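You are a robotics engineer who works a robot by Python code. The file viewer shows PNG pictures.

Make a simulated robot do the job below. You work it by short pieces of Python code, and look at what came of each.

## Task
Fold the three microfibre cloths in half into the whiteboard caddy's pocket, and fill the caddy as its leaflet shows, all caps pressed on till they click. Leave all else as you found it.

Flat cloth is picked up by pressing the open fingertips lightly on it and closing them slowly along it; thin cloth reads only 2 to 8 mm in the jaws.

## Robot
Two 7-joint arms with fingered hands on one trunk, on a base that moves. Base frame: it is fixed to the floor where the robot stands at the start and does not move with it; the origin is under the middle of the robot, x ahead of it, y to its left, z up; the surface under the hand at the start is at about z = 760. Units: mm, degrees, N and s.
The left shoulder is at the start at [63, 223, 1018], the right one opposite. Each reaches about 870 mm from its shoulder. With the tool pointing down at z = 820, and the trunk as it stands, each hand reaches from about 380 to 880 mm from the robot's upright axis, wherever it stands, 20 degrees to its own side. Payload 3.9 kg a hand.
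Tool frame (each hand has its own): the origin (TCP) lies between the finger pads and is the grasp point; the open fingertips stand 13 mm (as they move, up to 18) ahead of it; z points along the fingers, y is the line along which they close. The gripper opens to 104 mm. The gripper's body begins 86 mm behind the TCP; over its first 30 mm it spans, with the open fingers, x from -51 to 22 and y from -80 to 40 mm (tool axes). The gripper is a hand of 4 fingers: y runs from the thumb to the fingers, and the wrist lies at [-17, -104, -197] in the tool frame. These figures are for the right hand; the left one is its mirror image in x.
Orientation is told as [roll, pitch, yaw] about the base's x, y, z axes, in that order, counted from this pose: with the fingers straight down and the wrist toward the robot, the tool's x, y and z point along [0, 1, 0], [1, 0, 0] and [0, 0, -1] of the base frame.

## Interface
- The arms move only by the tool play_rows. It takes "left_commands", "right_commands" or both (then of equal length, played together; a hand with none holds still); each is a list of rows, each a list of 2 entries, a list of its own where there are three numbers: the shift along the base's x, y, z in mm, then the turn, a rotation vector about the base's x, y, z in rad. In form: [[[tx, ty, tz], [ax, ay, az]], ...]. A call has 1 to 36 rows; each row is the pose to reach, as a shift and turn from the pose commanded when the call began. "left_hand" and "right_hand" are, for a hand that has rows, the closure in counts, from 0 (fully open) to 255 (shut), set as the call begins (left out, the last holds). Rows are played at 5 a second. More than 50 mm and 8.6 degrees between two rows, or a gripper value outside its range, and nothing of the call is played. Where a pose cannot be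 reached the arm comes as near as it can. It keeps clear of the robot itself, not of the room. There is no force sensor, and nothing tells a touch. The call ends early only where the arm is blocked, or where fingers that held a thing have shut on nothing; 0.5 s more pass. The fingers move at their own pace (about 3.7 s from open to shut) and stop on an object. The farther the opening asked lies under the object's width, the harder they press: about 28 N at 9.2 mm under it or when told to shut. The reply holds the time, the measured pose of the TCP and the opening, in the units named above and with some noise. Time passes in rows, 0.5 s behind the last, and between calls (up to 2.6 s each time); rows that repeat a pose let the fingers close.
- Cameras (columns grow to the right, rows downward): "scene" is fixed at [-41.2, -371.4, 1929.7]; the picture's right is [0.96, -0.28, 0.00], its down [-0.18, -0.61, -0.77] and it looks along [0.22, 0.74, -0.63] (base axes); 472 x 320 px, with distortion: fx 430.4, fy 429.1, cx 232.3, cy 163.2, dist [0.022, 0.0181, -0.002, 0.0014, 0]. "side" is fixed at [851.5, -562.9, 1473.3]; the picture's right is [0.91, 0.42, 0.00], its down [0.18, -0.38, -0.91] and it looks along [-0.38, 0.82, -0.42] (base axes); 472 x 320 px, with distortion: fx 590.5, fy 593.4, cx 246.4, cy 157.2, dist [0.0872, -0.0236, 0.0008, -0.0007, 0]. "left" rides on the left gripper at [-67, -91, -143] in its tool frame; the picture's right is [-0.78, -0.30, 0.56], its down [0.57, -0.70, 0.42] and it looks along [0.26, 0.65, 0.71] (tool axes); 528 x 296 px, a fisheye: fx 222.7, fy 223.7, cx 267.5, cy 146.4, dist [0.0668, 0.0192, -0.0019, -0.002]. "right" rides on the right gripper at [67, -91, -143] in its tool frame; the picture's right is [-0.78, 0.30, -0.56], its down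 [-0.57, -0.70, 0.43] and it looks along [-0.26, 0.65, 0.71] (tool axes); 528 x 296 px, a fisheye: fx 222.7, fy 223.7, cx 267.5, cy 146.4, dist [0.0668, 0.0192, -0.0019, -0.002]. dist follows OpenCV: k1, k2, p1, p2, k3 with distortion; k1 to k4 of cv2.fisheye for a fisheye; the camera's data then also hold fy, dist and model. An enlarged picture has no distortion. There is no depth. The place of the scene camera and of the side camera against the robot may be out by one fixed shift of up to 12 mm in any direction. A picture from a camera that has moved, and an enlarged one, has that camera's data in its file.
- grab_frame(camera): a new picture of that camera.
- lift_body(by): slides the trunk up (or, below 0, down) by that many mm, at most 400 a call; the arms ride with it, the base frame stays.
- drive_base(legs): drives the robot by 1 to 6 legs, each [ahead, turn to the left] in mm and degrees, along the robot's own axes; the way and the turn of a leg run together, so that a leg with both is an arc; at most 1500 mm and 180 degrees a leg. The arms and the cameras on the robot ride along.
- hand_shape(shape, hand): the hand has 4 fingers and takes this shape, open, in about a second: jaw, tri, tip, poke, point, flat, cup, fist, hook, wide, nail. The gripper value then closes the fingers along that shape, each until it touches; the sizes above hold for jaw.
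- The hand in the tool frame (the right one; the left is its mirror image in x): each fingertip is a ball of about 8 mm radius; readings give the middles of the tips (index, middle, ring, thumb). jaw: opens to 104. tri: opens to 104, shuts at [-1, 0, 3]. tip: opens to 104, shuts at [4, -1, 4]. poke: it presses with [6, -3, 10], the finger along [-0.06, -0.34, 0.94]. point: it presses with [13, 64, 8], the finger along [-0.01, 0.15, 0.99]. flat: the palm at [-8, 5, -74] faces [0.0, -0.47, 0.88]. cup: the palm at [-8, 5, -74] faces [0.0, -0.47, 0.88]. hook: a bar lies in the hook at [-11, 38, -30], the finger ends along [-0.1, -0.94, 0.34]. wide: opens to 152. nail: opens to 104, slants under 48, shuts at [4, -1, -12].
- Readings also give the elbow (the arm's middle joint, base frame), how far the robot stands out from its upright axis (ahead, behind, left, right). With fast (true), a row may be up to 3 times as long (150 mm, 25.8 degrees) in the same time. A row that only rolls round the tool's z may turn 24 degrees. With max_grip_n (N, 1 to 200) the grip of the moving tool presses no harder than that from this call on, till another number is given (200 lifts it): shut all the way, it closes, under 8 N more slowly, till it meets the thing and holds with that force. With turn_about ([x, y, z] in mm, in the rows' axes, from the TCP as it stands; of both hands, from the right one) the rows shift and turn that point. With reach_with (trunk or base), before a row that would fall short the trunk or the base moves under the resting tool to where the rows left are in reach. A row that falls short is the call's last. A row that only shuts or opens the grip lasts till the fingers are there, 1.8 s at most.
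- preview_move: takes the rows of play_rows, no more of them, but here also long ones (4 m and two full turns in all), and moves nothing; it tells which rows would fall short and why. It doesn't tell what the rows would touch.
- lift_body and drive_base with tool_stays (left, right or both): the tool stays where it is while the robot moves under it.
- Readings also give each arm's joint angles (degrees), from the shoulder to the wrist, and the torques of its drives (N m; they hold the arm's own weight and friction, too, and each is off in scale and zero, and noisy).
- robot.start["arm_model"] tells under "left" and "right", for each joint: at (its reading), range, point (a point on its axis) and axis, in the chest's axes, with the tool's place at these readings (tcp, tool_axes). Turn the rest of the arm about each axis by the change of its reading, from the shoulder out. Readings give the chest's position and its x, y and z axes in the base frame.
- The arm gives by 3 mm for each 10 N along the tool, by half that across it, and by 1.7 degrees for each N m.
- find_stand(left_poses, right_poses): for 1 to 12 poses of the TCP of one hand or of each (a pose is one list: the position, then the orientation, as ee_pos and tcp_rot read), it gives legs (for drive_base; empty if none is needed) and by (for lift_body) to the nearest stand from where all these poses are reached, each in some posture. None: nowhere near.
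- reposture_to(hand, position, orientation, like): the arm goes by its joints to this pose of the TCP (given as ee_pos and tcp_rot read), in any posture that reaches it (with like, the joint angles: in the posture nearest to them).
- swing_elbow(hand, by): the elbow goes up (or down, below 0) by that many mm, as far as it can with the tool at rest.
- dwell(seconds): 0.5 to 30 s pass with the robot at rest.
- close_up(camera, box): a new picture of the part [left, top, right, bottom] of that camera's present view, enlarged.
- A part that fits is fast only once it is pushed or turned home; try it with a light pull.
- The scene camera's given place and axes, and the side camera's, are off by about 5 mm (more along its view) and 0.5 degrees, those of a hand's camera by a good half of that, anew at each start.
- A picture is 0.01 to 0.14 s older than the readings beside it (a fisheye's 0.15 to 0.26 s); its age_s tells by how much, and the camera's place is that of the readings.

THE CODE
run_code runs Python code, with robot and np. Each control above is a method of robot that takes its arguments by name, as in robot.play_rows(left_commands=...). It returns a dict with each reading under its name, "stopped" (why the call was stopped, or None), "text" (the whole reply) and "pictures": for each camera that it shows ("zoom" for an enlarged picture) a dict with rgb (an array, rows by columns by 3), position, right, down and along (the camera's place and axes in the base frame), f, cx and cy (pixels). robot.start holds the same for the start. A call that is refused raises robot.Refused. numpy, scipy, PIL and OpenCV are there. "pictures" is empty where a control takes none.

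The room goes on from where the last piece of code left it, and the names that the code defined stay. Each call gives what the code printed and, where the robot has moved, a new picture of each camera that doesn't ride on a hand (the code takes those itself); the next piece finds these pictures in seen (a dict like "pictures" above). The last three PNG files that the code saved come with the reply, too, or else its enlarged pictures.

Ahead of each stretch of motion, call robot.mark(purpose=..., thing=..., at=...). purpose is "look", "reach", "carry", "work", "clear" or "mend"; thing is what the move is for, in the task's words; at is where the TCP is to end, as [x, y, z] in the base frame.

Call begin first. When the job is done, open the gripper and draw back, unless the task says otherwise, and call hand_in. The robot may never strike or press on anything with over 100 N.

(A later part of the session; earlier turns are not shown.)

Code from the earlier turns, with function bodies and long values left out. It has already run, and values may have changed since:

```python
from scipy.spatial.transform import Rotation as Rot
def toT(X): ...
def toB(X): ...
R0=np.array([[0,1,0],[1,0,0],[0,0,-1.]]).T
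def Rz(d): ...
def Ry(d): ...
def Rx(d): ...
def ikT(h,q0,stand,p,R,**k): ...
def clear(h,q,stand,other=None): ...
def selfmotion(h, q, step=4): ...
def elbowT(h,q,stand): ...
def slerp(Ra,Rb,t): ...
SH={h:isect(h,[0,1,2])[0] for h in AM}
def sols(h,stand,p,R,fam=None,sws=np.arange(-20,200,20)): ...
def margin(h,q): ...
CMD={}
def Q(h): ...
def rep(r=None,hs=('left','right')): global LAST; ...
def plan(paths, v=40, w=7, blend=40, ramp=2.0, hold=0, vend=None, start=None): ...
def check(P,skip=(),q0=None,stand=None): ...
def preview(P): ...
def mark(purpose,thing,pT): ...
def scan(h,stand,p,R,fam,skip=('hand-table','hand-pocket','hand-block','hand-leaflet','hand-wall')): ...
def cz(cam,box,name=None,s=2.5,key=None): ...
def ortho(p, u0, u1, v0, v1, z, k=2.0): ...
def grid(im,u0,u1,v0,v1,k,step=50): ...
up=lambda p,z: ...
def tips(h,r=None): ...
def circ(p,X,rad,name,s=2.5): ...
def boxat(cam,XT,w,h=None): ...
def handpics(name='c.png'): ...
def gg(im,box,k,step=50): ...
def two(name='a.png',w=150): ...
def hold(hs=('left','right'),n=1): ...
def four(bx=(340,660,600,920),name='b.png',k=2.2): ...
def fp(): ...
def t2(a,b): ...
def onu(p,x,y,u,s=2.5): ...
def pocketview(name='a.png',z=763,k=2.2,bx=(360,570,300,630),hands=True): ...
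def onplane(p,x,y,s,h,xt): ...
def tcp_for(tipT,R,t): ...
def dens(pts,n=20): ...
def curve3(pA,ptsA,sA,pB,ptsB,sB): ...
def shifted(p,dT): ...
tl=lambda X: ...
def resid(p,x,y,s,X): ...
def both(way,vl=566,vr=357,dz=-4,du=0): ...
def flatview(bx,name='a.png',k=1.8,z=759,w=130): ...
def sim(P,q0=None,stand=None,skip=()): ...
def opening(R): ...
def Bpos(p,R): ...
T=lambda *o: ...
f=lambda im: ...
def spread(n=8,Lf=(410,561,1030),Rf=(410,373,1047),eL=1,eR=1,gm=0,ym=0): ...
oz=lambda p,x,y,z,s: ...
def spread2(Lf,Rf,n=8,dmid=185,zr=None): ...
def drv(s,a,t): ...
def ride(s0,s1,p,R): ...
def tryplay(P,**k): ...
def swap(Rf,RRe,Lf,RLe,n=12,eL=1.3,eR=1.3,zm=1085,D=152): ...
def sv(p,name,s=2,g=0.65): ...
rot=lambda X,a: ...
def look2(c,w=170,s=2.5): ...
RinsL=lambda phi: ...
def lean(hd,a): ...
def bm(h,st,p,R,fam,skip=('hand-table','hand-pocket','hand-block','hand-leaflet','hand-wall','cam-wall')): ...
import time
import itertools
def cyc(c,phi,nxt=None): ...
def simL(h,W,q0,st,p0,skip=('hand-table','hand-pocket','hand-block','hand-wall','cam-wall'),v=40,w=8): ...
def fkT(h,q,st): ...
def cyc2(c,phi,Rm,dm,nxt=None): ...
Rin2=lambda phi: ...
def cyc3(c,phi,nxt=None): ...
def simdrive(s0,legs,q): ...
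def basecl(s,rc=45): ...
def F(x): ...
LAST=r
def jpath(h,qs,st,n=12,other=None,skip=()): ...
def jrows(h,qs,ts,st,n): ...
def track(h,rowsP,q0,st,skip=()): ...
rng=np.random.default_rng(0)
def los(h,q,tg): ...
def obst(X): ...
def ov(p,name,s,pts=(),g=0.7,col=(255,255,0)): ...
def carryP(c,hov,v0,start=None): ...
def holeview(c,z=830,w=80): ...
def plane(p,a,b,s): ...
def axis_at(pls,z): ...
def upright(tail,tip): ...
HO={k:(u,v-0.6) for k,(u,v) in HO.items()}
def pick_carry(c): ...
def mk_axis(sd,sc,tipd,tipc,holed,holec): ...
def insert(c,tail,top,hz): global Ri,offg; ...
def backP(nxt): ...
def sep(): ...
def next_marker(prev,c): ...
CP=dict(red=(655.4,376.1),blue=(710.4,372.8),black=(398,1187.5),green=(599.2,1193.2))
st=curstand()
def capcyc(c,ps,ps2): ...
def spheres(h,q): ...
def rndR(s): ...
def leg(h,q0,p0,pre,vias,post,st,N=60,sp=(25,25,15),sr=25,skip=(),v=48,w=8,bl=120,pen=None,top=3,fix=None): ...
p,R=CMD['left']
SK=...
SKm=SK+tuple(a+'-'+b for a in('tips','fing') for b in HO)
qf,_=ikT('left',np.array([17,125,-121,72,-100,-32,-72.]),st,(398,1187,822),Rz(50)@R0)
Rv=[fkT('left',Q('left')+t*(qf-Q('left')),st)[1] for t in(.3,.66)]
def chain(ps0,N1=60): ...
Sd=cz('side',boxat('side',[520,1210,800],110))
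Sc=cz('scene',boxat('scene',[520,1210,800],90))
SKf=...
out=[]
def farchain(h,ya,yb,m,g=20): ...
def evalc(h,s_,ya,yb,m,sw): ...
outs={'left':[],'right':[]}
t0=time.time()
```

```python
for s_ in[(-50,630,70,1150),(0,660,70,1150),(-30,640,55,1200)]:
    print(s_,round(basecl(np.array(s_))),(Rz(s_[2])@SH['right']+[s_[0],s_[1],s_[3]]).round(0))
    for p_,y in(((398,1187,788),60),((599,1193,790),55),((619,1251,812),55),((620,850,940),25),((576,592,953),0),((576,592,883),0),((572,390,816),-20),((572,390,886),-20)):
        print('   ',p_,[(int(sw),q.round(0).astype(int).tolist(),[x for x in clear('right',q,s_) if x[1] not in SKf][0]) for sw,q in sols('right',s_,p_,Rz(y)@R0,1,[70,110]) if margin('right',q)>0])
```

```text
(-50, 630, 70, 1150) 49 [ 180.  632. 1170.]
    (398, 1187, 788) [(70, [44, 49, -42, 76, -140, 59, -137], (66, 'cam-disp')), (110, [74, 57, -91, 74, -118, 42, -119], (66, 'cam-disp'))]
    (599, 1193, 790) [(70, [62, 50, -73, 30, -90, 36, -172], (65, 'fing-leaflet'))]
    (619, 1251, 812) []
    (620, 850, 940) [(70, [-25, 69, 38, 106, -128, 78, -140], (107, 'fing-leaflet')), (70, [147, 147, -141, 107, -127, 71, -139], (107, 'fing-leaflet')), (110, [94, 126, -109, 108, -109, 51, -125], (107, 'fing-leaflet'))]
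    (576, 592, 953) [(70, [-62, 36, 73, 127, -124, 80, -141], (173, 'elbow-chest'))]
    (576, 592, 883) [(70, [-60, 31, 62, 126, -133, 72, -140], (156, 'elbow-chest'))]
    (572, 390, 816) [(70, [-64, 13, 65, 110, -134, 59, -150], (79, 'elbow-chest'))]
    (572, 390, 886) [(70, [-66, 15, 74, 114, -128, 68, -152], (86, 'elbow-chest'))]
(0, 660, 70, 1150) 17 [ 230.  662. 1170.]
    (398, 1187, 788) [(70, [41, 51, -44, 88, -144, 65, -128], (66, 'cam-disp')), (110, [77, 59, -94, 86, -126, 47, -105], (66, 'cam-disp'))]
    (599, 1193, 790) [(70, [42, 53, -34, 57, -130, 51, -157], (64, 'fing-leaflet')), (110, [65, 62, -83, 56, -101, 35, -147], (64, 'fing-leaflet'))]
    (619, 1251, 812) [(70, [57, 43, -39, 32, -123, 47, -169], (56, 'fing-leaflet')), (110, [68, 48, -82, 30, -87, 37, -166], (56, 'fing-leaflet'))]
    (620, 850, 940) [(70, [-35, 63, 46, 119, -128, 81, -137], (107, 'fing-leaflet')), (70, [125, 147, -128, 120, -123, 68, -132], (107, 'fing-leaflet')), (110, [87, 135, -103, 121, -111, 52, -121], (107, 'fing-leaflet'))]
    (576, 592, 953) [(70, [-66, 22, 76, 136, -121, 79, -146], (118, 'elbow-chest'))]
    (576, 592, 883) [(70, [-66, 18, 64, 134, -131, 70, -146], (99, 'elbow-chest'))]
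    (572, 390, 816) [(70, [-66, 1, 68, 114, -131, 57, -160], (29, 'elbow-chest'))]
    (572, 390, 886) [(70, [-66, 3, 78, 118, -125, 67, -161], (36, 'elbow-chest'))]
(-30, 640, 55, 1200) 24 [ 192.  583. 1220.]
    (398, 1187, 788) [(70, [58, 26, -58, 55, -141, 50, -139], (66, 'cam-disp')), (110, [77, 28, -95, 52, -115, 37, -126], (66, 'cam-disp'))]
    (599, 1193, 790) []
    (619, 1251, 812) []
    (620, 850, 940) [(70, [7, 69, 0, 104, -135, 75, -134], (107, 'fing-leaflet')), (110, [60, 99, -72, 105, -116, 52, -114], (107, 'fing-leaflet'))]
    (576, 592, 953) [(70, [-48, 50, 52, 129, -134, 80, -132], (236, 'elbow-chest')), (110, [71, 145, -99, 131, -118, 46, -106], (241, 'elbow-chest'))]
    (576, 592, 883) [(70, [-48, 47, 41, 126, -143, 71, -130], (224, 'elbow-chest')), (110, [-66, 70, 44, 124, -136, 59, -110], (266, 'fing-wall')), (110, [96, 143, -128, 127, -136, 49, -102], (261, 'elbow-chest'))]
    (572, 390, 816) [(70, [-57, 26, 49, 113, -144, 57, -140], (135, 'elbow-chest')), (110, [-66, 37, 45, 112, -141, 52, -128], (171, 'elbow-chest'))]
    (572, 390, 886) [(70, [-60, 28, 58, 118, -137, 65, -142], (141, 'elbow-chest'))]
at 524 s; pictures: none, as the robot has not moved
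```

```python
EXTRA={k:(HO[k],10,882) for k in('blue','red','green')}
Rb=Rz(60)@R0; p,R=CMD['left']
oL=leg('left',Q('left'),CMD['left'],[(p-20*R[:,2]+[0,0,10],R,14)],[((565,720,930),Rz(-94)@Ry(-41)@Rx(35)@R0),((485,990,905),Rz(0)@Ry(3)@Rx(-30)@R0)],[((398,1185,850),Rb),((398,1187,822),Rb,16)],st,skip=SK,N=60,sr=12,sp=(15,20,10),top=2)
q1=oL[0][2][4][-1]; print(elbowT('left',q1,st).round(0))
EXTRA={}
def trip(q,a,ya,b,yb,nxt,yn,m,zl,zh,zn,ga=0,gn=0,pr=False):
    a=np.array(a,float); b=np.array(b,float); nxt=np.array(nxt,float); Ra=Rz(ya)@Rx(ga)@R0; Rb_=Rz(yb)@Rx(ga)@R0; Rn=Rz(yn)@Rx(gn)@R0
    q,e=ikT('left',q,st[:3]+(zl,),a,Ra); 
    W=[(m,slerp(Ra,Rb_,.55)),(b+[0,0,65],Rb_),(b,Rb_),(b+[0,0,55],Rb_),(m,slerp(Rb_,Rn,.45)),(nxt+[0,0,zh-zn+30],Rn)]
    o=simL('left',W,q,st[:3]+(zh,),(a+[0,0,zh-zl],Ra),skip=SKf,v=50,w=9)
    c2=[x for x in clear('left',o[4][-1],st[:3]+(zn,)) if x[1] not in SKf][0]
    if pr: print(o[4][::4].round(0))
    return (e+o[0],o[1],min(o[2],c2),o[3]),o[4][-1]
for zh in(1340,1400,1450):
  for m in((600,880,960),(660,820,960),(520,850,1000)):
    for yb in(-30,0,25):
        o,q2=trip(q1,(398,1187,788),60,(576,592,883),yb,(599,1193,790),60,m,1180,zh,1150,0,20); print(zh,m,yb,o,q2.round(0))
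```

```text
36 34 (np.float64(0.0), 23, (55, 'fing-lwall'), 8) [-21. 112. -88.  86. 118.  24.  61.] [([583.0, 662.0, 923.0], [36.0, -43.0, -110.0]), ([483.0, 980.0, 910.0], [-25.0, -10.0, -1.0])]
38 34 (np.float64(0.0), 22, (55, 'fing-lwall'), 7) [-22. 112. -87.  86. 118.  24.  61.] [([564.0, 690.0, 910.0], [27.0, -44.0, -96.0]), ([507.0, 996.0, 903.0], [-18.0, -7.0, -5.0])]
[ 365.  853. 1262.]
1340 (600, 880, 960) -30 (np.float64(55.01690700831453), 0, (83, 'fing-leaflet'), 90) [-31.  77.  10.  58.  48. -54.  52.]
1340 (600, 880, 960) 0 (np.float64(112.31690700831453), 0, (83, 'fing-leaflet'), 133) [-35.  92. -13.  60.  68. -42.  63.]
1340 (600, 880, 960) 25 (np.float64(190.31690700831453), 0, (83, 'fing-leaflet'), 88) [-36.  90.  -9.  60.  65. -44.  61.]
1340 (660, 820, 960) -30 (np.float64(69.81690700831453), 0, (83, 'fing-leaflet'), 95) [-32.  96. -23.  61.  73. -39.  65.]
1340 (660, 820, 960) 0 (np.float64(118.41690700831454), 1, (98, 'fing-leaflet'), 157) [-62. 120. -38.  66.   4.   8. 171.]
1340 (660, 820, 960) 25 (np.float64(262.4169070083145), 0, (83, 'fing-leaflet'), 83) [-34.  94. -17.  61.  70. -41.  64.]
1340 (520, 850, 1000) -30 (np.float64(56.116907008314534), 0, (83, 'fing-leaflet'), 88) [-33.  95. -19.  61.  71. -40.  64.]
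1340 (520, 850, 1000) 0 (np.float64(147.1169070083145), 0, (108, 'wrist-jug'), 164) [-66. 121. -36.  66.   7.   8. 170.]
1340 (520, 850, 1000) 25 (np.float64(192.7169070083145), 2, (83, 'fing-leaflet'), 82) [-35.  93. -15.  60.  69. -41.  63.]
1400 (600, 880, 960) -30 (np.float64(94.71690700831454), 0, (83, 'fing-leaflet'), 139) [-34.  95. -18.  61.  71. -40.  64.]
1400 (600, 880, 960) 0 (np.float64(143.81690700831453), 0, (117, 'fing-leaflet'), 176) [-65. 121. -37.  67.  10.   7. 167.]
1400 (600, 880, 960) 25 (np.float64(325.9169070083145), 4, (117, 'fing-leaflet'), 126) [-62. 121. -38.  74.  31.  -1. 145.]
1400 (660, 820, 960) -30 (np.float64(96.81690700831453), 0, (83, 'fing-leaflet'), 97) [-34.  94. -16.  60.  70. -41.  64.]
1400 (660, 820, 960) 0 (np.float64(173.81690700831453), 6, (83, 'fing-leaflet'), 119) [-34.  94. -17.  60.  70. -41.  64.]
1400 (660, 820, 960) 25 (np.float64(232.2169070083145), 1, (120, 'fing-leaflet'), 154) [-55. 118. -44.  67.   7.   6. 166.]
1400 (520, 850, 1000) -30 (np.float64(109.21690700831454), 0, (83, 'fing-leaflet'), 91) [-34.  94. -17.  61.  70. -41.  64.]
1400 (520, 850, 1000) 0 (np.float64(180.6169070083145), 0, (83, 'fing-leaflet'), 86) [-36.  89.  -7.  60.  64. -45.  61.]
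1400 (520, 850, 1000) 25 (np.float64(198.31690700831453), 4, (111, 'wrist-jug'), 167) [-54. 118. -44.  66.   4.   7. 168.]
1450 (600, 880, 960) -30 (np.float64(88.81690700831453), 0, (83, 'fing-leaflet'), 122) [-33.  96. -21.  61.  72. -39.  65.]
1450 (600, 880, 960) 0 (np.float64(113.01690700831453), 2, (83, 'fing-leaflet'), 125) [-33.  96. -20.  61.  72. -39.  64.]
1450 (600, 880, 960) 25 (np.float64(244.81690700831453), 4, (96, 'fing-leaflet'), 168) [  19.  104. -111.   51.   -1.   14.  163.]
1450 (660, 820, 960) -30 (np.float64(100.01690700831453), 1, (83, 'fing-leaflet'), 172) [-36. 112. -57.  61.  -4.  10. 170.]
1450 (660, 820, 960) 0 (np.float64(124.91690700831454), 2, (87, 'fing-leaflet'), 166) [-52. 117. -45.  65.   0.   8. 170.]
1450 (660, 820, 960) 25 (np.float64(252.51690700831452), 2, (118, 'fing-leaflet'), 141) [-64. 122. -38.  70.  19.   4. 159.]
1450 (520, 850, 1000) -30 (np.float64(96.41690700831454), 0, (105, 'wrist-jug'), 139) [-35. 115. -58.  73.  25.  -4. 142.]
1450 (520, 850, 1000) 0 (np.float64(173.1169070083145), 2, (108, 'wrist-jug'), 140) [-64. 122. -36.  74.  35.  -2. 142.]
1450 (520, 850, 1000) 25 (np.float64(317.51690700831455), 1, (111, 'wrist-jug'), 147) [-54. 119. -45.  69.  13.   4. 160.]
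at 524 s; pictures: none, as the robot has not moved
```

```python
for zl in(1100,1180):
  for sw,qs_ in sols('left',st[:3]+(zl,),(398,1187,788),Rz(80)@R0,-1,[20,45]):
    print('start',zl,sw,qs_.round(0),[x for x in clear('left',qs_,st[:3]+(zl,)) if x[1] not in SKf][0])
    for zh in(1330,1420):
      for m in((620,860,980),):
        for yb in(-30,0):
            o,q2=trip(qs_,(398,1187,788),80,(576,592,883),yb,(599,1193,790),65,m,zl,zh,1100,0,20); print('   ',zh,m,yb,o,q2.round(0))
```

```text
start 1100 20 [-16.  29.  83.  85.   7. -77.  21.] (78, 'fore-disp')
    1330 (620, 860, 980) -30 (np.float64(0.14015744331130714), 7, (-21, 'elbow-chest'), 17) [  5.  53.  57.  50. -10. -72.  19.]
    1330 (620, 860, 980) 0 (np.float64(0.14015744331130714), 1, (-45, 'elbow-chest'), 17) [  4.  54.  56.  50.  -8. -72.  20.]
    1420 (620, 860, 980) -30 (np.float64(0.14015744331130714), 8, (-24, 'elbow-chest'), 15) [  7.  53.  59.  50. -12. -71.  18.]
    1420 (620, 860, 980) 0 (np.float64(0.14015744331130714), 2, (-42, 'elbow-chest'), 15) [  3.  54.  55.  51.  -6. -72.  21.]
start 1100 45 [-34.  31.  70.  87.  22. -72.  37.] (27, 'fore-disp')
    1330 (620, 860, 980) -30 (np.float64(0.13609179795628168), 6, (85, 'fing-leaflet'), 17) [ -9.  59.  43.  54.  10. -73.  30.]
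    1330 (620, 860, 980) 0 (np.float64(0.13609179795628168), 7, (40, 'elbow-chest'), 16) [ -8.  58.  44.  54.   9. -73.  29.]
    1420 (620, 860, 980) -30 (np.float64(0.13609179795628168), 19, (81, 'elbow-chest'), 15) [ -6.  58.  45.  53.   7. -73.  28.]
    1420 (620, 860, 980) 0 (np.float64(0.13609179795628168), 21, (5, 'elbow-chest'), 14) [ -6.  57.  46.  53.   6. -73.  28.]
start 1180 20 [-14.  26.  82.  76.   5. -65.  21.] (89, 'fore-disp')
    1330 (620, 860, 980) -30 (np.float64(0.14683343393856374), 7, (-24, 'elbow-chest'), 17) [  6.  53.  58.  50. -10. -72.  18.]
    1330 (620, 860, 980) 0 (np.float64(0.14683343393856374), 1, (-44, 'elbow-chest'), 17) [  4.  54.  56.  51.  -7. -72.  20.]
    1420 (620, 860, 980) -30 (np.float64(0.14683343393856374), 6, (-27, 'elbow-chest'), 16) [  7.  53.  60.  49. -13. -71.  17.]
    1420 (620, 860, 980) 0 (np.float64(0.14683343393856374), 0, (-44, 'elbow-chest'), 15) [  4.  54.  55.  51.  -7. -72.  20.]
start 1180 45 [-30.  28.  66.  79.  17. -62.  37.] (42, 'fore-disp')
    1330 (620, 860, 980) -30 (np.float64(0.14302521305117186), 6, (85, 'fing-leaflet'), 17) [ -8.  59.  43.  54.  10. -73.  30.]
    1330 (620, 860, 980) 0 (np.float64(0.14302521305117186), 7, (28, 'elbow-chest'), 16) [ -6.  58.  45.  53.   7. -73.  28.]
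    1420 (620, 860, 980) -30 (np.float64(0.14302521305117186), 20, (78, 'elbow-chest'), 15) [ -6.  58.  45.  53.   7. -73.  28.]
    1420 (620, 860, 980) 0 (np.float64(0.14302521305117186), 19, (-4, 'elbow-chest'), 15) [ -4.  57.  47.  53.   5. -73.  27.]
at 524 s; pictures: none, as the robot has not moved
```

```python
EXTRA={k:(HO[k],10,882) for k in('blue','red','green')}
qf,_=ikT('left',np.array([-30,28,66,79,17,-62,37.]),st,(398,1187,822),Rz(80)@R0); print(qf.round(0))
jpath('left',[Q('left'),qf],st,8,skip=SK)
Rv=[fkT('left',Q('left')+t*(qf-Q('left')),st)[1] for t in(.3,.66)]; Rb=Rz(80)@R0
oL=leg('left',Q('left'),CMD['left'],[(p-20*R[:,2]+[0,0,10],R,14)],[((600,740,915),Rv[0]),((530,1020,900),Rv[1])],[((402,1183,850),Rb),((398,1187,822),Rb,16)],st,skip=SK,N=260,sr=32,sp=(40,40,25),pen=lambda qs:.25*abs(qs[-1]-qf).sum(),top=5)
```

```text
[-32.  28.  68.  83.  19. -67.  36.]
   [ -6.  85. -49.  94.  14.  63. -56.] [658. 558. 842.] [ 378.  856. 1132.] [(19, 'fing-red'), (54, 'fing-green')]
   [-10.  77. -32.  92.  15.  45. -42.] [755. 569. 857.] [ 367.  853. 1098.] [(72, 'hand-blue'), (74, 'hand-block')]
   [-13.  69. -16.  91.  15.  26. -29.] [836. 637. 885.] [ 350.  848. 1067.] [(57, 'tips-wall'), (95, 'wrist-leaflet')]
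   [-17.  61.   1.  89.  16.   8. -16.] [872. 757. 907.] [ 326.  841. 1040.] [(19, 'tips-wall'), (58, 'hand-leaflet')]
   [-21.  53.  18.  88.  17. -11.  -3.] [845. 906. 910.] [ 298.  833. 1017.] [(-59, 'tips-leaflet'), (33, 'fing-wall')]
   [-24.  45.  34.  86.  17. -30.  10.] [ 747. 1049.  890.] [264. 822. 998.] [(-6, 'fing-leaflet'), (77, 'elbow-disp')]
   [-28.  37.  51.  84.  18. -48.  23.] [ 589. 1150.  856.] [227. 808. 984.] [(81, 'elbow-disp'), (110, 'fing-lwall')]
   [-32.  28.  68.  83.  19. -67.  36.] [ 398. 1187.  822.] [187. 789. 975.] [(37, 'fore-disp'), (54, 'fing-lwall')]
146 34 (np.float64(0.1), 1, (-27, 'elbow-chest'), 46) [-33.  29.  67.  83.  20. -66.  37.] [([568.0, 739.0, 941.0], [114.0, -8.0, -145.0]), ([521.0, 963.0, 931.0], [-36.0, -25.0, 60.0])]
177 34 (np.float64(0.1), 1, (54, 'fing-lwall'), 14) [-51. 115. -50.  82. 163.   5.  36.] [([557.0, 771.0, 959.0], [61.0, -27.0, -96.0]), ([495.0, 1034.0, 883.0], [-10.0, -12.0, 12.0])]
178 36 (np.float64(0.1), 1, (54, 'fing-lwall'), 13) [-51. 115. -50.  82. 163.   5.  35.] [([596.0, 711.0, 927.0], [17.0, -42.0, -77.0]), ([487.0, 975.0, 911.0], [-17.0, -15.0, -12.0])]
178 34 (np.float64(0.1), 0, (54, 'fing-lwall'), 14) [-50. 115. -51.  82. 164.   5.  35.] [([610.0, 712.0, 927.0], [82.0, -42.0, -135.0]), ([589.0, 1040.0, 904.0], [-7.0, -38.0, -22.0])]
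179 37 (np.float64(0.1), 0, (47, 'wrist-disp'), 12) [-50. 115. -51.  82. 164.   5.  35.] [([603.0, 703.0, 948.0], [101.0, -14.0, -81.0]), ([565.0, 1044.0, 870.0], [62.0, -41.0, -51.0])]
at 524 s; pictures: none, as the robot has not moved
```

```python
pA=np.array([565,650,925.]); RA=slerp(R,Rz(-60)@R0,.18)
PA=plan({'left':[(p-20*R[:,2]+[0,0,12],R,14),(pA,RA)]},v=30,blend=10)['left']; oA=track('left',PA,Q('left'),st,SK); print(oA[:4],oA[4][-1].round(0))
smL=selfmotion('left',oA[4][-1],8)
for q in smL[::3]: print(q.round(0),elbowT('left',q,st).round(0),round(margin('left',q)),[x for x in clear('left',q,st) if x[1] not in SK][:2])
```

```text
(np.float64(0.0), 29, (59, 'tips-red'), 6) [ -9. 118. -68. 112.  32.  85. -61.]
[-64. 137. -27. 112.  51.  99. -75.] [ 458.  763. 1299.] 2 [(116, 'tips-red'), (151, 'tips-green')]
[-50. 126. -34. 111.  42.  91. -68.] [ 418.  805. 1298.] 16 [(116, 'tips-red'), (151, 'tips-green')]
[-33. 120. -47. 112.  36.  87. -64.] [ 395.  826. 1292.] 27 [(116, 'tips-red'), (151, 'tips-green')]
[-15. 118. -63. 112.  33.  85. -61.] [ 382.  835. 1288.] 29 [(116, 'tips-red'), (151, 'tips-green')]
[  2. 117. -79. 112.  30.  84. -60.] [ 374.  841. 1284.] 30 [(116, 'tips-red'), (151, 'tips-green')]
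[ 19. 117. -95. 112.  27.  83. -58.] [ 368.  845. 1281.] 30 [(116, 'tips-red'), (151, 'tips-green')]
[  36.  117. -112.  111.   25.   83.  -57.] [ 361.  848. 1278.] 30 [(116, 'tips-red'), (151, 'tips-green')]
[  54.  117. -128.  110.   22.   82.  -55.] [ 354.  852. 1274.] 19 [(116, 'tips-red'), (151, 'tips-green')]
[  71.  119. -144.  109.   19.   81.  -53.] [ 344.  855. 1268.] 3 [(116, 'tips-red'), (151, 'tips-green')]
at 524 s; pictures: none, as the robot has not moved
```

```python
for pA,RA in(((556,630,872),R),((560,640,880),Rz(20)@R),((600,680,885),slerp(R,Rz(-60)@R0,.1)),((600,700,880),Rz(35)@R)):
    PA=plan({'left':[(p-20*R[:,2]+[0,0,8],R,14),(pA,RA)]},v=30,blend=10)['left']; oA=track('left',PA,Q('left'),st,SK); print(pA,oA[:4],oA[4][-1].round(0))
    smL=selfmotion('left',oA[4][-1],8)
    for q in smL[::5]: print('    ',q.round(0),elbowT('left',q,st).round(0),round(margin('left',q)),[x for x in clear('left',q,st) if x[1] not in SK][:2])
```

```text
(556, 630, 872) (np.float64(0.1), 27, (59, 'tips-red'), 2) [ -5.  98. -66.  95.  14.  88. -71.]
     [-22.  24.  31.  81. -64. 115. -15.] [232. 748. 934.] 0 [(91, 'tips-red'), (122, 'cam-leaflet')]
     [-31.  44.  12.  83. -43. 100. -26.] [230. 821. 998.] 15 [(69, 'elbow-disp'), (91, 'tips-red')]
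     [-37.  65.  -5.  86. -21.  90. -41.] [ 264.  867. 1077.] 25 [(69, 'elbow-disp'), (91, 'tips-red')]
     [-33.  85. -26.  91.  -0.  86. -58.] [ 322.  877. 1147.] 29 [(90, 'tips-red'), (122, 'cam-leaflet')]
     [-15.  96. -54.  94.  12.  87. -69.] [ 368.  865. 1185.] 28 [(91, 'tips-red'), (122, 'cam-leaflet')]
     [ 10. 100. -84.  96.  17.  89. -74.] [ 393.  853. 1200.] 26 [(91, 'tips-red'), (122, 'cam-leaflet')]
     [  36.  100. -114.   97.   20.   90.  -78.] [ 412.  843. 1210.] 25 [(91, 'tips-red'), (122, 'cam-leaflet')]
     [  61.   97. -144.   96.   24.   92.  -83.] [ 436.  827. 1219.] 3 [(91, 'tips-red'), (122, 'cam-leaflet')]
(560, 640, 880) (np.float64(0.0), 31, (60, 'tips-red'), 7) [-14. 106. -67. 111.  36.  80. -85.]
     [-18.   2.  51.  93. -78. 113.  -6.] [204. 652. 900.] 2 [(60, 'elbow-chest'), (98, 'tips-red')]
     [-33.  18.  32.  94. -59.  96. -14.] [163. 736. 944.] 19 [(98, 'tips-red'), (113, 'elbow-chest')]
     [-44.  38.  16.  96. -37.  81. -27.] [ 161.  814. 1014.] 22 [(75, 'elbow-disp'), (98, 'tips-red')]
     [-52.  58.   3. 100. -14.  72. -44.] [ 197.  868. 1093.] 14 [(56, 'fore-disp'), (75, 'elbow-jug')]
     [-56.  80.  -8. 104.  10.  71. -63.] [ 264.  887. 1167.] 10 [(98, 'tips-red'), (101, 'elbow-jug')]
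     [-49.  99. -26. 108.  30.  77. -79.] [ 340.  872. 1218.] 17 [(98, 'tips-red'), (135, 'tips-green')]
     [-25. 106. -55. 110.  36.  80. -84.] [ 368.  860. 1231.] 34 [(98, 'tips-red'), (135, 'tips-green')]
     [  3. 107. -84. 112.  36.  81. -86.] [ 379.  855. 1234.] 32 [(98, 'tips-red'), (135, 'tips-green')]
     [  30.  107. -113.  111.   36.   82.  -87.] [ 388.  850. 1237.] 33 [(98, 'tips-red'), (135, 'tips-green')]
     [  57.  105. -142.  111.   36.   83.  -89.] [ 399.  844. 1240.] 5 [(98, 'tips-red'), (135, 'tips-green')]
(600, 680, 885) (np.float64(0.0), 24, (60, 'tips-red'), 4) [ -5. 100. -66.  89.  21.  91. -58.]
     [-17.  29.  37.  74. -64. 114.  -2.] [264. 760. 940.] 1 [(111, 'cam-leaflet'), (136, 'elbow-disp')]
     [-28.  46.  17.  76. -41. 100. -13.] [ 251.  825. 1001.] 15 [(71, 'elbow-disp'), (111, 'cam-leaflet')]
     [-35.  65.  -1.  79. -18.  91. -28.] [ 273.  868. 1079.] 24 [(74, 'elbow-disp'), (111, 'cam-leaflet')]
     [-35.  85. -20.  84.   4.  89. -44.] [ 321.  878. 1152.] 26 [(111, 'cam-leaflet'), (139, 'tips-red')]
     [-19.  98. -48.  88.  18.  90. -55.] [ 366.  865. 1193.] 25 [(111, 'cam-leaflet'), (139, 'tips-red')]
     [  6. 101. -78.  90.  23.  92. -60.] [ 389.  855. 1208.] 23 [(111, 'cam-leaflet'), (139, 'tips-red')]
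     [  32.  102. -108.   90.   25.   93.  -63.] [ 405.  846. 1217.] 22 [(111, 'cam-leaflet'), (139, 'tips-red')]
     [  58.  100. -138.   90.   28.   95.  -67.] [ 424.  834. 1225.] 9 [(111, 'cam-leaflet'), (139, 'tips-red')]
(600, 700, 880) (np.float64(0.0), 31, (61, 'tips-red'), 7) [-16. 107. -67. 109.  51.  83. -87.]
     [ -6.  -1.  70.  90. -87. 114.  -4.] [251. 621. 890.] 1 [(55, 'elbow-chest'), (73, 'fore-pocket')]
     [-24.   9.  48.  90. -68.  96.  -8.] [189. 690. 914.] 19 [(84, 'elbow-chest'), (135, 'fing-red')]
     [-38.  24.  29.  91. -47.  81. -18.] [156. 766. 967.] 28 [(100, 'fore-disp'), (135, 'fing-red')]
     [-48.  43.  14.  94. -23.  70. -33.] [ 160.  832. 1039.] 18 [(55, 'fore-disp'), (90, 'elbow-jug')]
     [-56.  62.   3.  99.   3.  65. -52.] [ 199.  874. 1115.] 10 [(52, 'fore-disp'), (70, 'elbow-jug')]
     [-60.  83.  -7. 103.  28.  69. -70.] [ 269.  887. 1184.] 6 [(104, 'elbow-jug'), (111, 'fore-disp')]
     [-52. 102. -26. 107.  47.  78. -83.] [ 344.  869. 1227.] 14 [(135, 'fing-red'), (166, 'fore-disp')]
     [-26. 106. -56. 109.  50.  82. -87.] [ 368.  859. 1235.] 33 [(135, 'fing-red'), (169, 'fing-leaflet')]
     [  1. 107. -85. 110.  50.  83. -88.] [ 377.  855. 1237.] 32 [(135, 'fing-red'), (169, 'fing-leaflet')]
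     [  28.  107. -114.  110.   50.   84.  -89.] [ 385.  851. 1239.] 31 [(135, 'fing-red'), (169, 'fing-leaflet')]
     [  56.  106. -143.  109.   50.   86.  -90.] [ 395.  845. 1241.] 4 [(135, 'fing-red'), (169, 'fing-leaflet')]
at 524 s; pictures: none, as the robot has not moved
```

```python
pA=np.array([556,632,874.]); RA=Rz(8)@R
PA=plan({'left':[(p-20*R[:,2]+[0,0,8],R,14),(pA,RA)]},v=22,blend=10)['left']; oA=track('left',PA,Q('left'),st,SK); qA=oA[4][-1]; print(oA[:4],elbowT('left',qA,st).round(0))
smL=selfmotion('left',qA,4); qB=min(smL,key=lambda q:abs(elbowT('left',q,st)[2]-985)); print(qB.round(0),elbowT('left',qB,st).round(0))
Rv=[fkT('left',qB+t*(qf-qB),st)[1] for t in(.35,.68)]
oL=leg('left',qB,(pA,RA),[],[((640,750,935),Rv[0]),((590,1000,925),Rv[1])],[((408,1180,850),Rz(74)@R0),((398,1187,822),Rb,16)],st,skip=SK,N=260,sr=18,sp=(40,40,25),pen=lambda qs:.25*abs(qs[-1]-qf).sum(),top=5)
```

```text
(np.float64(0.0), 31, (59, 'tips-red'), 5) [ 375.  860. 1210.]
[-35.  36.  18.  88. -46.  96. -22.] [197. 802. 984.]
47 32 (np.float64(0.0), 21, (37, 'elbow-chest'), 9) [-23.  27.  75.  82.  12. -69.  28.] [([657.0, 755.0, 940.0], [82.0, -15.0, -80.0]), ([657.0, 959.0, 896.0], [26.0, -26.0, 32.0])]
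48 30 (np.float64(0.1), 20, (26, 'fore-disp'), 10) [-35.  29.  65.  83.  21. -66.  39.] [([632.0, 840.0, 930.0], [76.0, -37.0, -80.0]), ([572.0, 1018.0, 936.0], [10.0, -31.0, 46.0])]
49 33 (np.float64(0.0), 20, (25, 'elbow-chest'), 7) [-31.  28.  68.  83.  18. -67.  35.] [([648.0, 793.0, 959.0], [82.0, -10.0, -97.0]), ([554.0, 1019.0, 914.0], [66.0, -23.0, -7.0])]
49 35 (np.float64(0.0), 21, (46, 'elbow-chest'), 8) [-23.  27.  76.  82.  12. -69.  28.] [([705.0, 752.0, 901.0], [84.0, 4.0, -79.0]), ([604.0, 1039.0, 930.0], [10.0, -20.0, 56.0])]
50 31 (np.float64(0.0), 20, (25, 'fore-disp'), 7) [-35.  29.  65.  83.  21. -66.  40.] [([682.0, 780.0, 944.0], [64.0, -41.0, -73.0]), ([694.0, 974.0, 956.0], [48.0, -51.0, -9.0])]
at 524 s; pictures: none, as the robot has not moved
```

```python
EXTRA={k:(HO[k],10,882) for k in HO}
for ya,yb in((-10,-10),(-10,10),(-25,-10),(10,10)):
    W=[]
    for c in('blue','red'):
        a=np.array([*CP[c],788.]); b=np.array([*HO[c],883.]); Ra=Rz(ya)@R0; Rb_=Rz(yb)@R0
        W+=[(a+[-10,-15,70],Ra),(a,Ra),(a+[-5,5,70],Ra),(b+[20,-30,55],Rb_),(b+[0,0,40],Rb_),(b,Rb_),(b+[15,-5,50],Rb_)]
    o=simL('right',W,Q('right'),st,CMD['right'],skip=SKm); print(ya,yb,o[:4],o[4].min(0).round(0),o[4].max(0).round(0),o[4][-2].round(0),elbowT('right',o[4][-2],st).round(0),[los('right',o[4][-2],[t]) for t in((576,555,870),(575,518,870))])
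EXTRA={}
for k in(0,1,2):
    q=oL[k][2][4][-1]; print(k,q.round(0))
    for args in(((398,1187,788),80,(576,592,883),-25,(599,1193,790),65,(620,860,980),1180,1420,1100,0,20),
                ((599,1193,790),65,(574,481,885),-15,(554,1203,850),75,(620,840,980),1100,1400,1200,20,0),
                ((554,1203,850),75,(573,438,853),-10,(451,1192,785),80,(620,840,1010),1200,1400,1200,0,0),
                ((451,1192,785),80,(573,438,885),-10,(619,1240,840),65,(620,840,980),1200,1400,1050,0,0)):
        o,q=trip(q,*args); print('    ',o,q.round(0))
```

```text
-10 -10 (np.float64(0.0), 13, (49, 'cam-green'), 10) [  80.  -10.  -93.   56. -140.   56. -109.] [  97.   61.  -76.  122. -125.   97.  -61.] [  94.   -2.  -81.   77. -128.   80.  -89.] [ 405.  194. 1183.] [3, -4]
-10 10 (np.float64(0.0), 18, (49, 'cam-green'), 10) [  80.   -3.  -93.   56. -140.   56. -110.] [  95.   61.  -77.  122. -123.   97.  -61.] [  92.    4.  -82.   83. -127.   67. -106.] [ 405.  160. 1184.] [-7, 6]
-25 -10 (np.float64(0.0), 13, (49, 'cam-green'), 10) [  80.  -10.  -92.   51. -140.   66.  -97.] [  96.   60.  -75.  122. -127.   98.  -60.] [  92.   -2.  -80.   78. -130.   81.  -90.] [ 404.  193. 1177.] [3, 0]
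10 10 (np.float64(0.1), 19, (64, 'cam-green'), 14) [  80.   -3.  -93.   58. -141.   41. -133.] [  99.   62.  -81.  123. -117.   96.  -62.] [  96.    4.  -85.   83. -123.   64. -104.] [ 405.  166. 1203.] [-7, 3]
0 [-23.  27.  75.  82.  12. -69.  28.]
     (np.float64(0.10713768692284395), 19, (5, 'elbow-chest'), 15) [  1.  55.  53.  51.  -3. -73.  22.]
     (np.float64(0.11541580002219304), 7, (-44, 'elbow-chest'), 17) [ -7.  47.  66.  60.   7. -68.  30.]
     (np.float64(0.10970500830212074), 1, (-48, 'elbow-chest'), 15) [-17.  32.  71.  72.   7. -64.  32.]
     (np.float64(0.10597487484308259), 0, (-51, 'elbow-chest'), 25) [  2.  77.  53.  31.  24. -67.  17.]
1 [-35.  29.  65.  83.  21. -66.  39.]
     (np.float64(0.1077065390650321), 20, (82, 'elbow-chest'), 15) [ -8.  59.  43.  54.  10. -73.  30.]
     (np.float64(0.11399249133032335), 22, (40, 'fore-chest'), 16) [-19.  50.  55.  62.  20. -66.  40.]
     (np.float64(0.10875581102425033), 18, (11, 'elbow-chest'), 14) [-27.  34.  61.  73.  16. -62.  42.]
     (np.float64(0.10590704051562011), 18, (1, 'elbow-chest'), 24) [ -6.  78.  47.  34.  36. -66.  22.]
2 [-31.  28.  68.  83.  18. -67.  35.]
     (np.float64(0.10756832153763607), 20, (56, 'elbow-chest'), 15) [ -5.  57.  47.  53.   5. -73.  27.]
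     (np.float64(0.11464471257858302), 22, (13, 'elbow-chest'), 17) [-15.  48.  59.  62.  15. -67.  36.]
     (np.float64(0.10917094798829023), 13, (-26, 'elbow-chest'), 14) [-22.  33.  65.  72.  12. -64.  37.]
     (np.float64(0.10596792535946667), 9, (-37, 'elbow-chest'), 24) [ -1.  77.  50.  32.  29. -67.  19.]
at 524 s; pictures: none, as the robot has not moved
```

```python
EXTRA={k:(HO[k],10,882) for k in HO}
mark('clear','black marker',pA); tryplay({'left':[CMD['left']]*3+PA},lh=185)
mark('reach','black cap',pA)
r=robot.swing_elbow(hand='left',by=float(985-toT(LAST['left_elbow'])[2])); rep(r,('left',))
mark('reach','blue cap',(707,365,822))
r=robot.hand_shape(shape='tri',hand='right'); rep(r,('right',)); fp()
Sc=cz('scene',boxat('scene',[575,540,835],70,70)); ov(Sc,'a.png',2)
Sd=cz('side',boxat('side',[575,540,850],70,70)); ov(Sd,'b.png',2)
```

```text
t 526.9 stopped: None stand [ 114.7  414.3  -22.6 1178.6]
  NOTE ["left joints allow a turn about the tool's z of: [70.0, -270.0]"]
  left [556.3 632.7 874.1] rpy [  89.1    0.4 -144.1] err [0.3 0.7 0.1] 0.3 w 28.1 q [-10. 102. -66. 102.  23.  84. -76.] el [ 375.  860. 1211.] [(22, 'tips-black'), (34, 'cam-table')]
t 529.5 stopped: None stand [ 114.7  414.3  -22.6 1179. ]
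  left [556.5 632.3 874. ] rpy [  89.5    0.3 -144.1] err [0.5 0.3 0. ] 0.2 w 28.1 q [-35.  37.  17.  88. -45.  95. -23.] el [198. 804. 987.] [(22, 'tips-black'), (32, 'cam-table')]
t 530.4 stopped: None stand [ 114.6  414.1  -22.6 1179. ]
  right [499.7  24.  927.3] rpy [ -0.  -20.1 -63.9] err [-0.2  0.3  0.2] 0.1 w 102.9 q [  86.   66.  -94.  125. -141.   99.  -58.] el [ 237.  -82. 1240.] [(158, 'tips-table'), (179, 'wrist-chest')]
left [[-8.5, 21.6, 5.0], [11.4, 21.5, 3.7], [29.6, -7.5, -54.3], [0.5, -23.2, 3.1]]
right [[12.0, 57.7, 3.4], [-11.0, 58.8, 4.0], [-30.3, -6.9, -50.3], [0.2, -59.1, 2.6]]
at 530 s; pictures: scene, side, a.png, b.png
```

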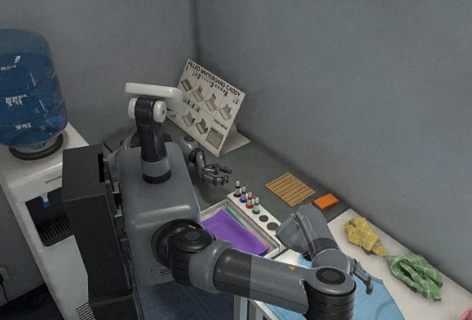

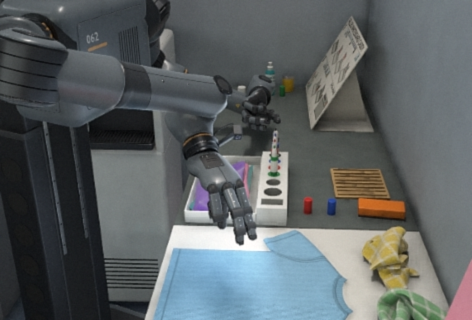

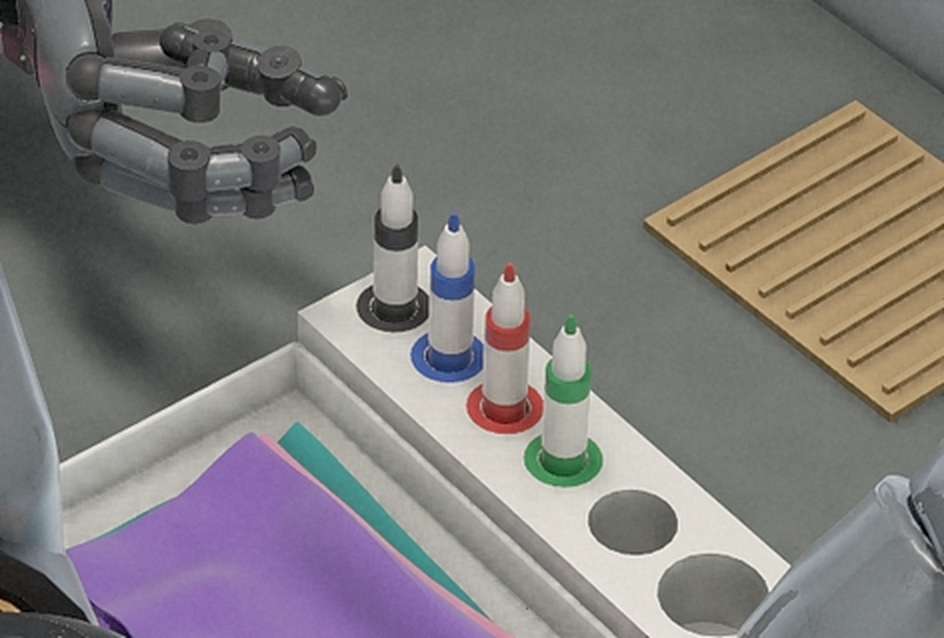

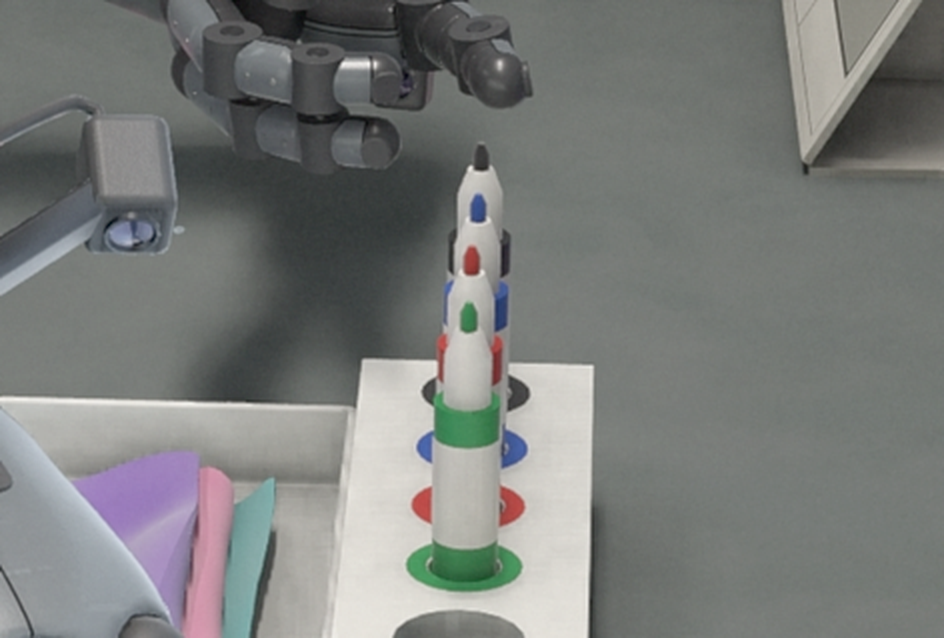

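```python
TIP={}
for c,a,b in(('black',(481.5,144),(397,165)),('blue',(478,194),(454,214)),('red',(472,246),(509.5,263)),('green',(469,303),(571,314))):
    TIP[c]=T((Sd,*a,2),(Sc,*b,2)); print(c,TIP[c],HO[c])
V=oL[1][3]; Rb=Rz(84)@R0
PL=plan({'left':V+[((410,1180,852),Rz(77)@R0),((397,1184,822),Rb,16)]},v=48,w=8,blend=[120,120,20])['left']
Rr_=Rz(-8)@R0
PR=plan({'right':[((660,270,900),Rz(-22)@Ry(-6)@R0),((706,362,850),Rr_),((707,365,818),Rr_,14)]},v=26,w=4,blend=[70,15])['right']
print(len(PL),len(PR)); n=max(len(PL),len(PR)); P={'left':PL+[PL[-1]]*(n-len(PL)),'right':PR+[PR[-1]]*(n-len(PR))}
check(P,skip=SK+('tips-black',))
if preview(P):
    mark('reach','blue cap and black cap',(707,365,818)); tryplay(P,lh=180,rh=180); fp()
```

```text
black (array([576.9, 592.1, 881.4]), [0.1, 0.1]) (576.3, 592.8)
blue (array([576. , 554.6, 881.7]), [0.0, 0.0]) (575.8, 556.0)
red (array([574.7, 518.7, 881.6]), [0.1, 0.1]) (574.8, 518.6)
green (array([574.3, 481.3, 881.5]), [0.4, 0.4]) (574, 481.0)
31 20
  sim left rows 31 err 0.1 margin 20 q [-31.  28.  67.  83.  16. -69.  41.] el [188. 787. 973.] [(35, 'elbow-chest', 16), (36, 'fore-disp', 28), (57, 'fing-lwall', 30), (67, 'cap-table', 9)]
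  sim right rows 31 err 0.0 margin 16 q [  82.   10.  -86.   62. -129.   56. -111.] el [ 394.  120. 1141.] [(82, 'cam-green', 19), (97, 'cam-red', 19), (121, 'cam-blue', 19), (137, 'fing-wall', 18)]
  preview: left hand would fall short: row 24 (row 24: the arm is stretched; short by 26.0 mm and 247.0 degrees; another posture of the arm reaches the last pose; with reach_with the robot looks for a place from which the rows are in reach)
at 530 s; pictures: scene, side
```

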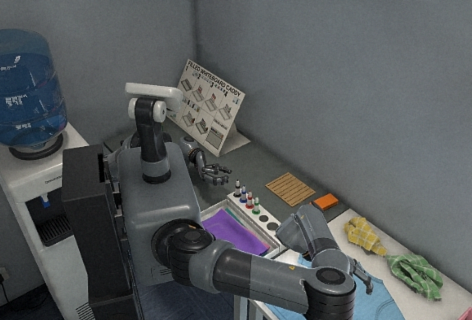

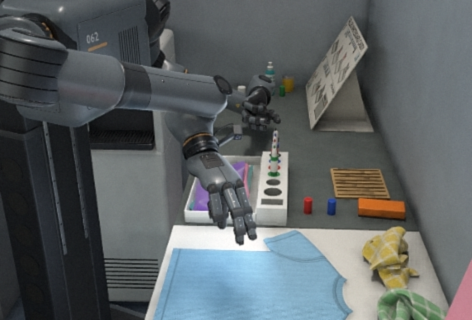

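```python
def rows(h,P,start=None):
    p0,R0_=start or CMD[h]; out=[]; prev=np.zeros(3)
    for p,R in P:
        rv=Rot.from_matrix(R@R0_.T).as_rotvec(); a=np.linalg.norm(rv)
        if a>1e-6:
            alt=rv*(a-2*np.pi)/a
            if np.linalg.norm(alt-prev)<np.linalg.norm(rv-prev): rv=alt
        prev=rv; out.append([list(map(float,toB(p-p0))),list(map(float,toB(rv)))])
    return out
rw=np.array(rows('left',P['left'])); print(np.degrees(np.linalg.norm(rw[:,1],axis=1)).round(0)); print(np.degrees(np.linalg.norm(np.diff(rw[:,1],axis=0),axis=1)).round(1))
preview(P)
```

```text
[  3.  10.  18.  26.  34.  41.  49.  57.  65.  73.  81.  88.  96. 104. 112. 119. 127. 135. 143. 151. 158. 166. 174. 181. 189. 196. 204. 209. 211.
 213. 214.]
[6.9 7.9 7.9 7.9 7.9 7.9 7.8 7.8 7.8 7.8 7.8 7.9 7.9 7.9 7.9 7.9 7.9 7.9 7.9 7.9 7.9 7.9 8.1 8.3 8.4 8.4 5.3 3.2 4.  3.2]
  preview: every row is in reach
at 530 s; pictures: scene, side
```

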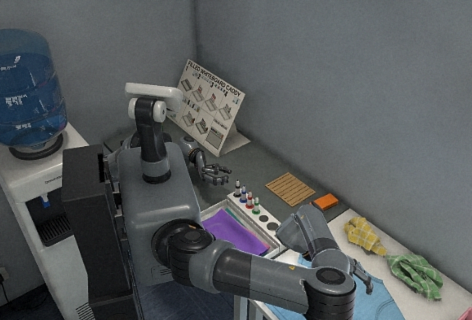

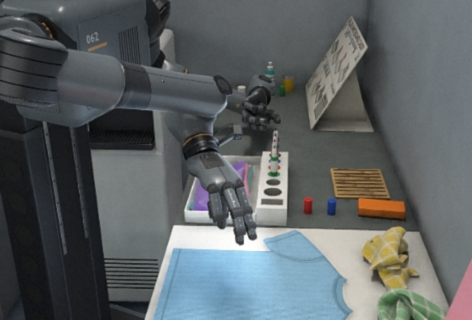

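```python
mark('reach','blue cap and black cap',(707,365,818)); tryplay(P,lh=180,rh=180); fp()
tp=[toT(t) for t in tips('right')]
Rr=cz('right',boxat('right',[707,365,790],120,120)); ov(Rr,'a.png',2,tp+[(707,365,792.7),(707,365,757)])
Sd=cz('side',boxat('side',[700,374,800],70)); ov(Sd,'b.png',2,tp)
Sc=cz('scene',boxat('scene',[700,374,800],70)); ov(Sc,'c.png',2,tp)
```

```text
t 537.1 stopped: None stand [ 114.7  414.6  -22.6 1179.8]
  NOTE ["left joints allow a turn about the tool's z of: [90.0, -90.0]", "right joints allow a turn about the tool's z of: [50.0, -30.0]"]
  left [ 397.5 1183.8  821.6] rpy [-0.1  0.4 84. ] err [ 0.5 -0.2 -0.4] 0.4 w 30.0 q [-31.  28.  67.  83.  16. -69.  41.] el [188. 788. 974.] [(40, 'fore-disp'), (53, 'tips-table')]
  right [706.9 366.  817.9] rpy [-0.1  0.1 -8.1] err [-0.1  1.  -0.1] 0.2 w 30.8 q [  83.    9.  -87.   62. -128.   56. -110.] el [ 394.  121. 1143.] [(50, 'tips-table'), (63, 'fing-block')]
left [[-8.9, 22.6, 3.8], [10.1, 23.2, 4.5], [29.6, -7.5, -54.3], [0.0, -24.1, 3.2]]
right [[9.3, 23.1, 4.2], [-11.4, 23.4, 4.0], [-29.7, -6.8, -53.8], [-0.4, -24.4, 2.4]]
at 537 s; pictures: scene, side, a.png, b.png, c.png
```

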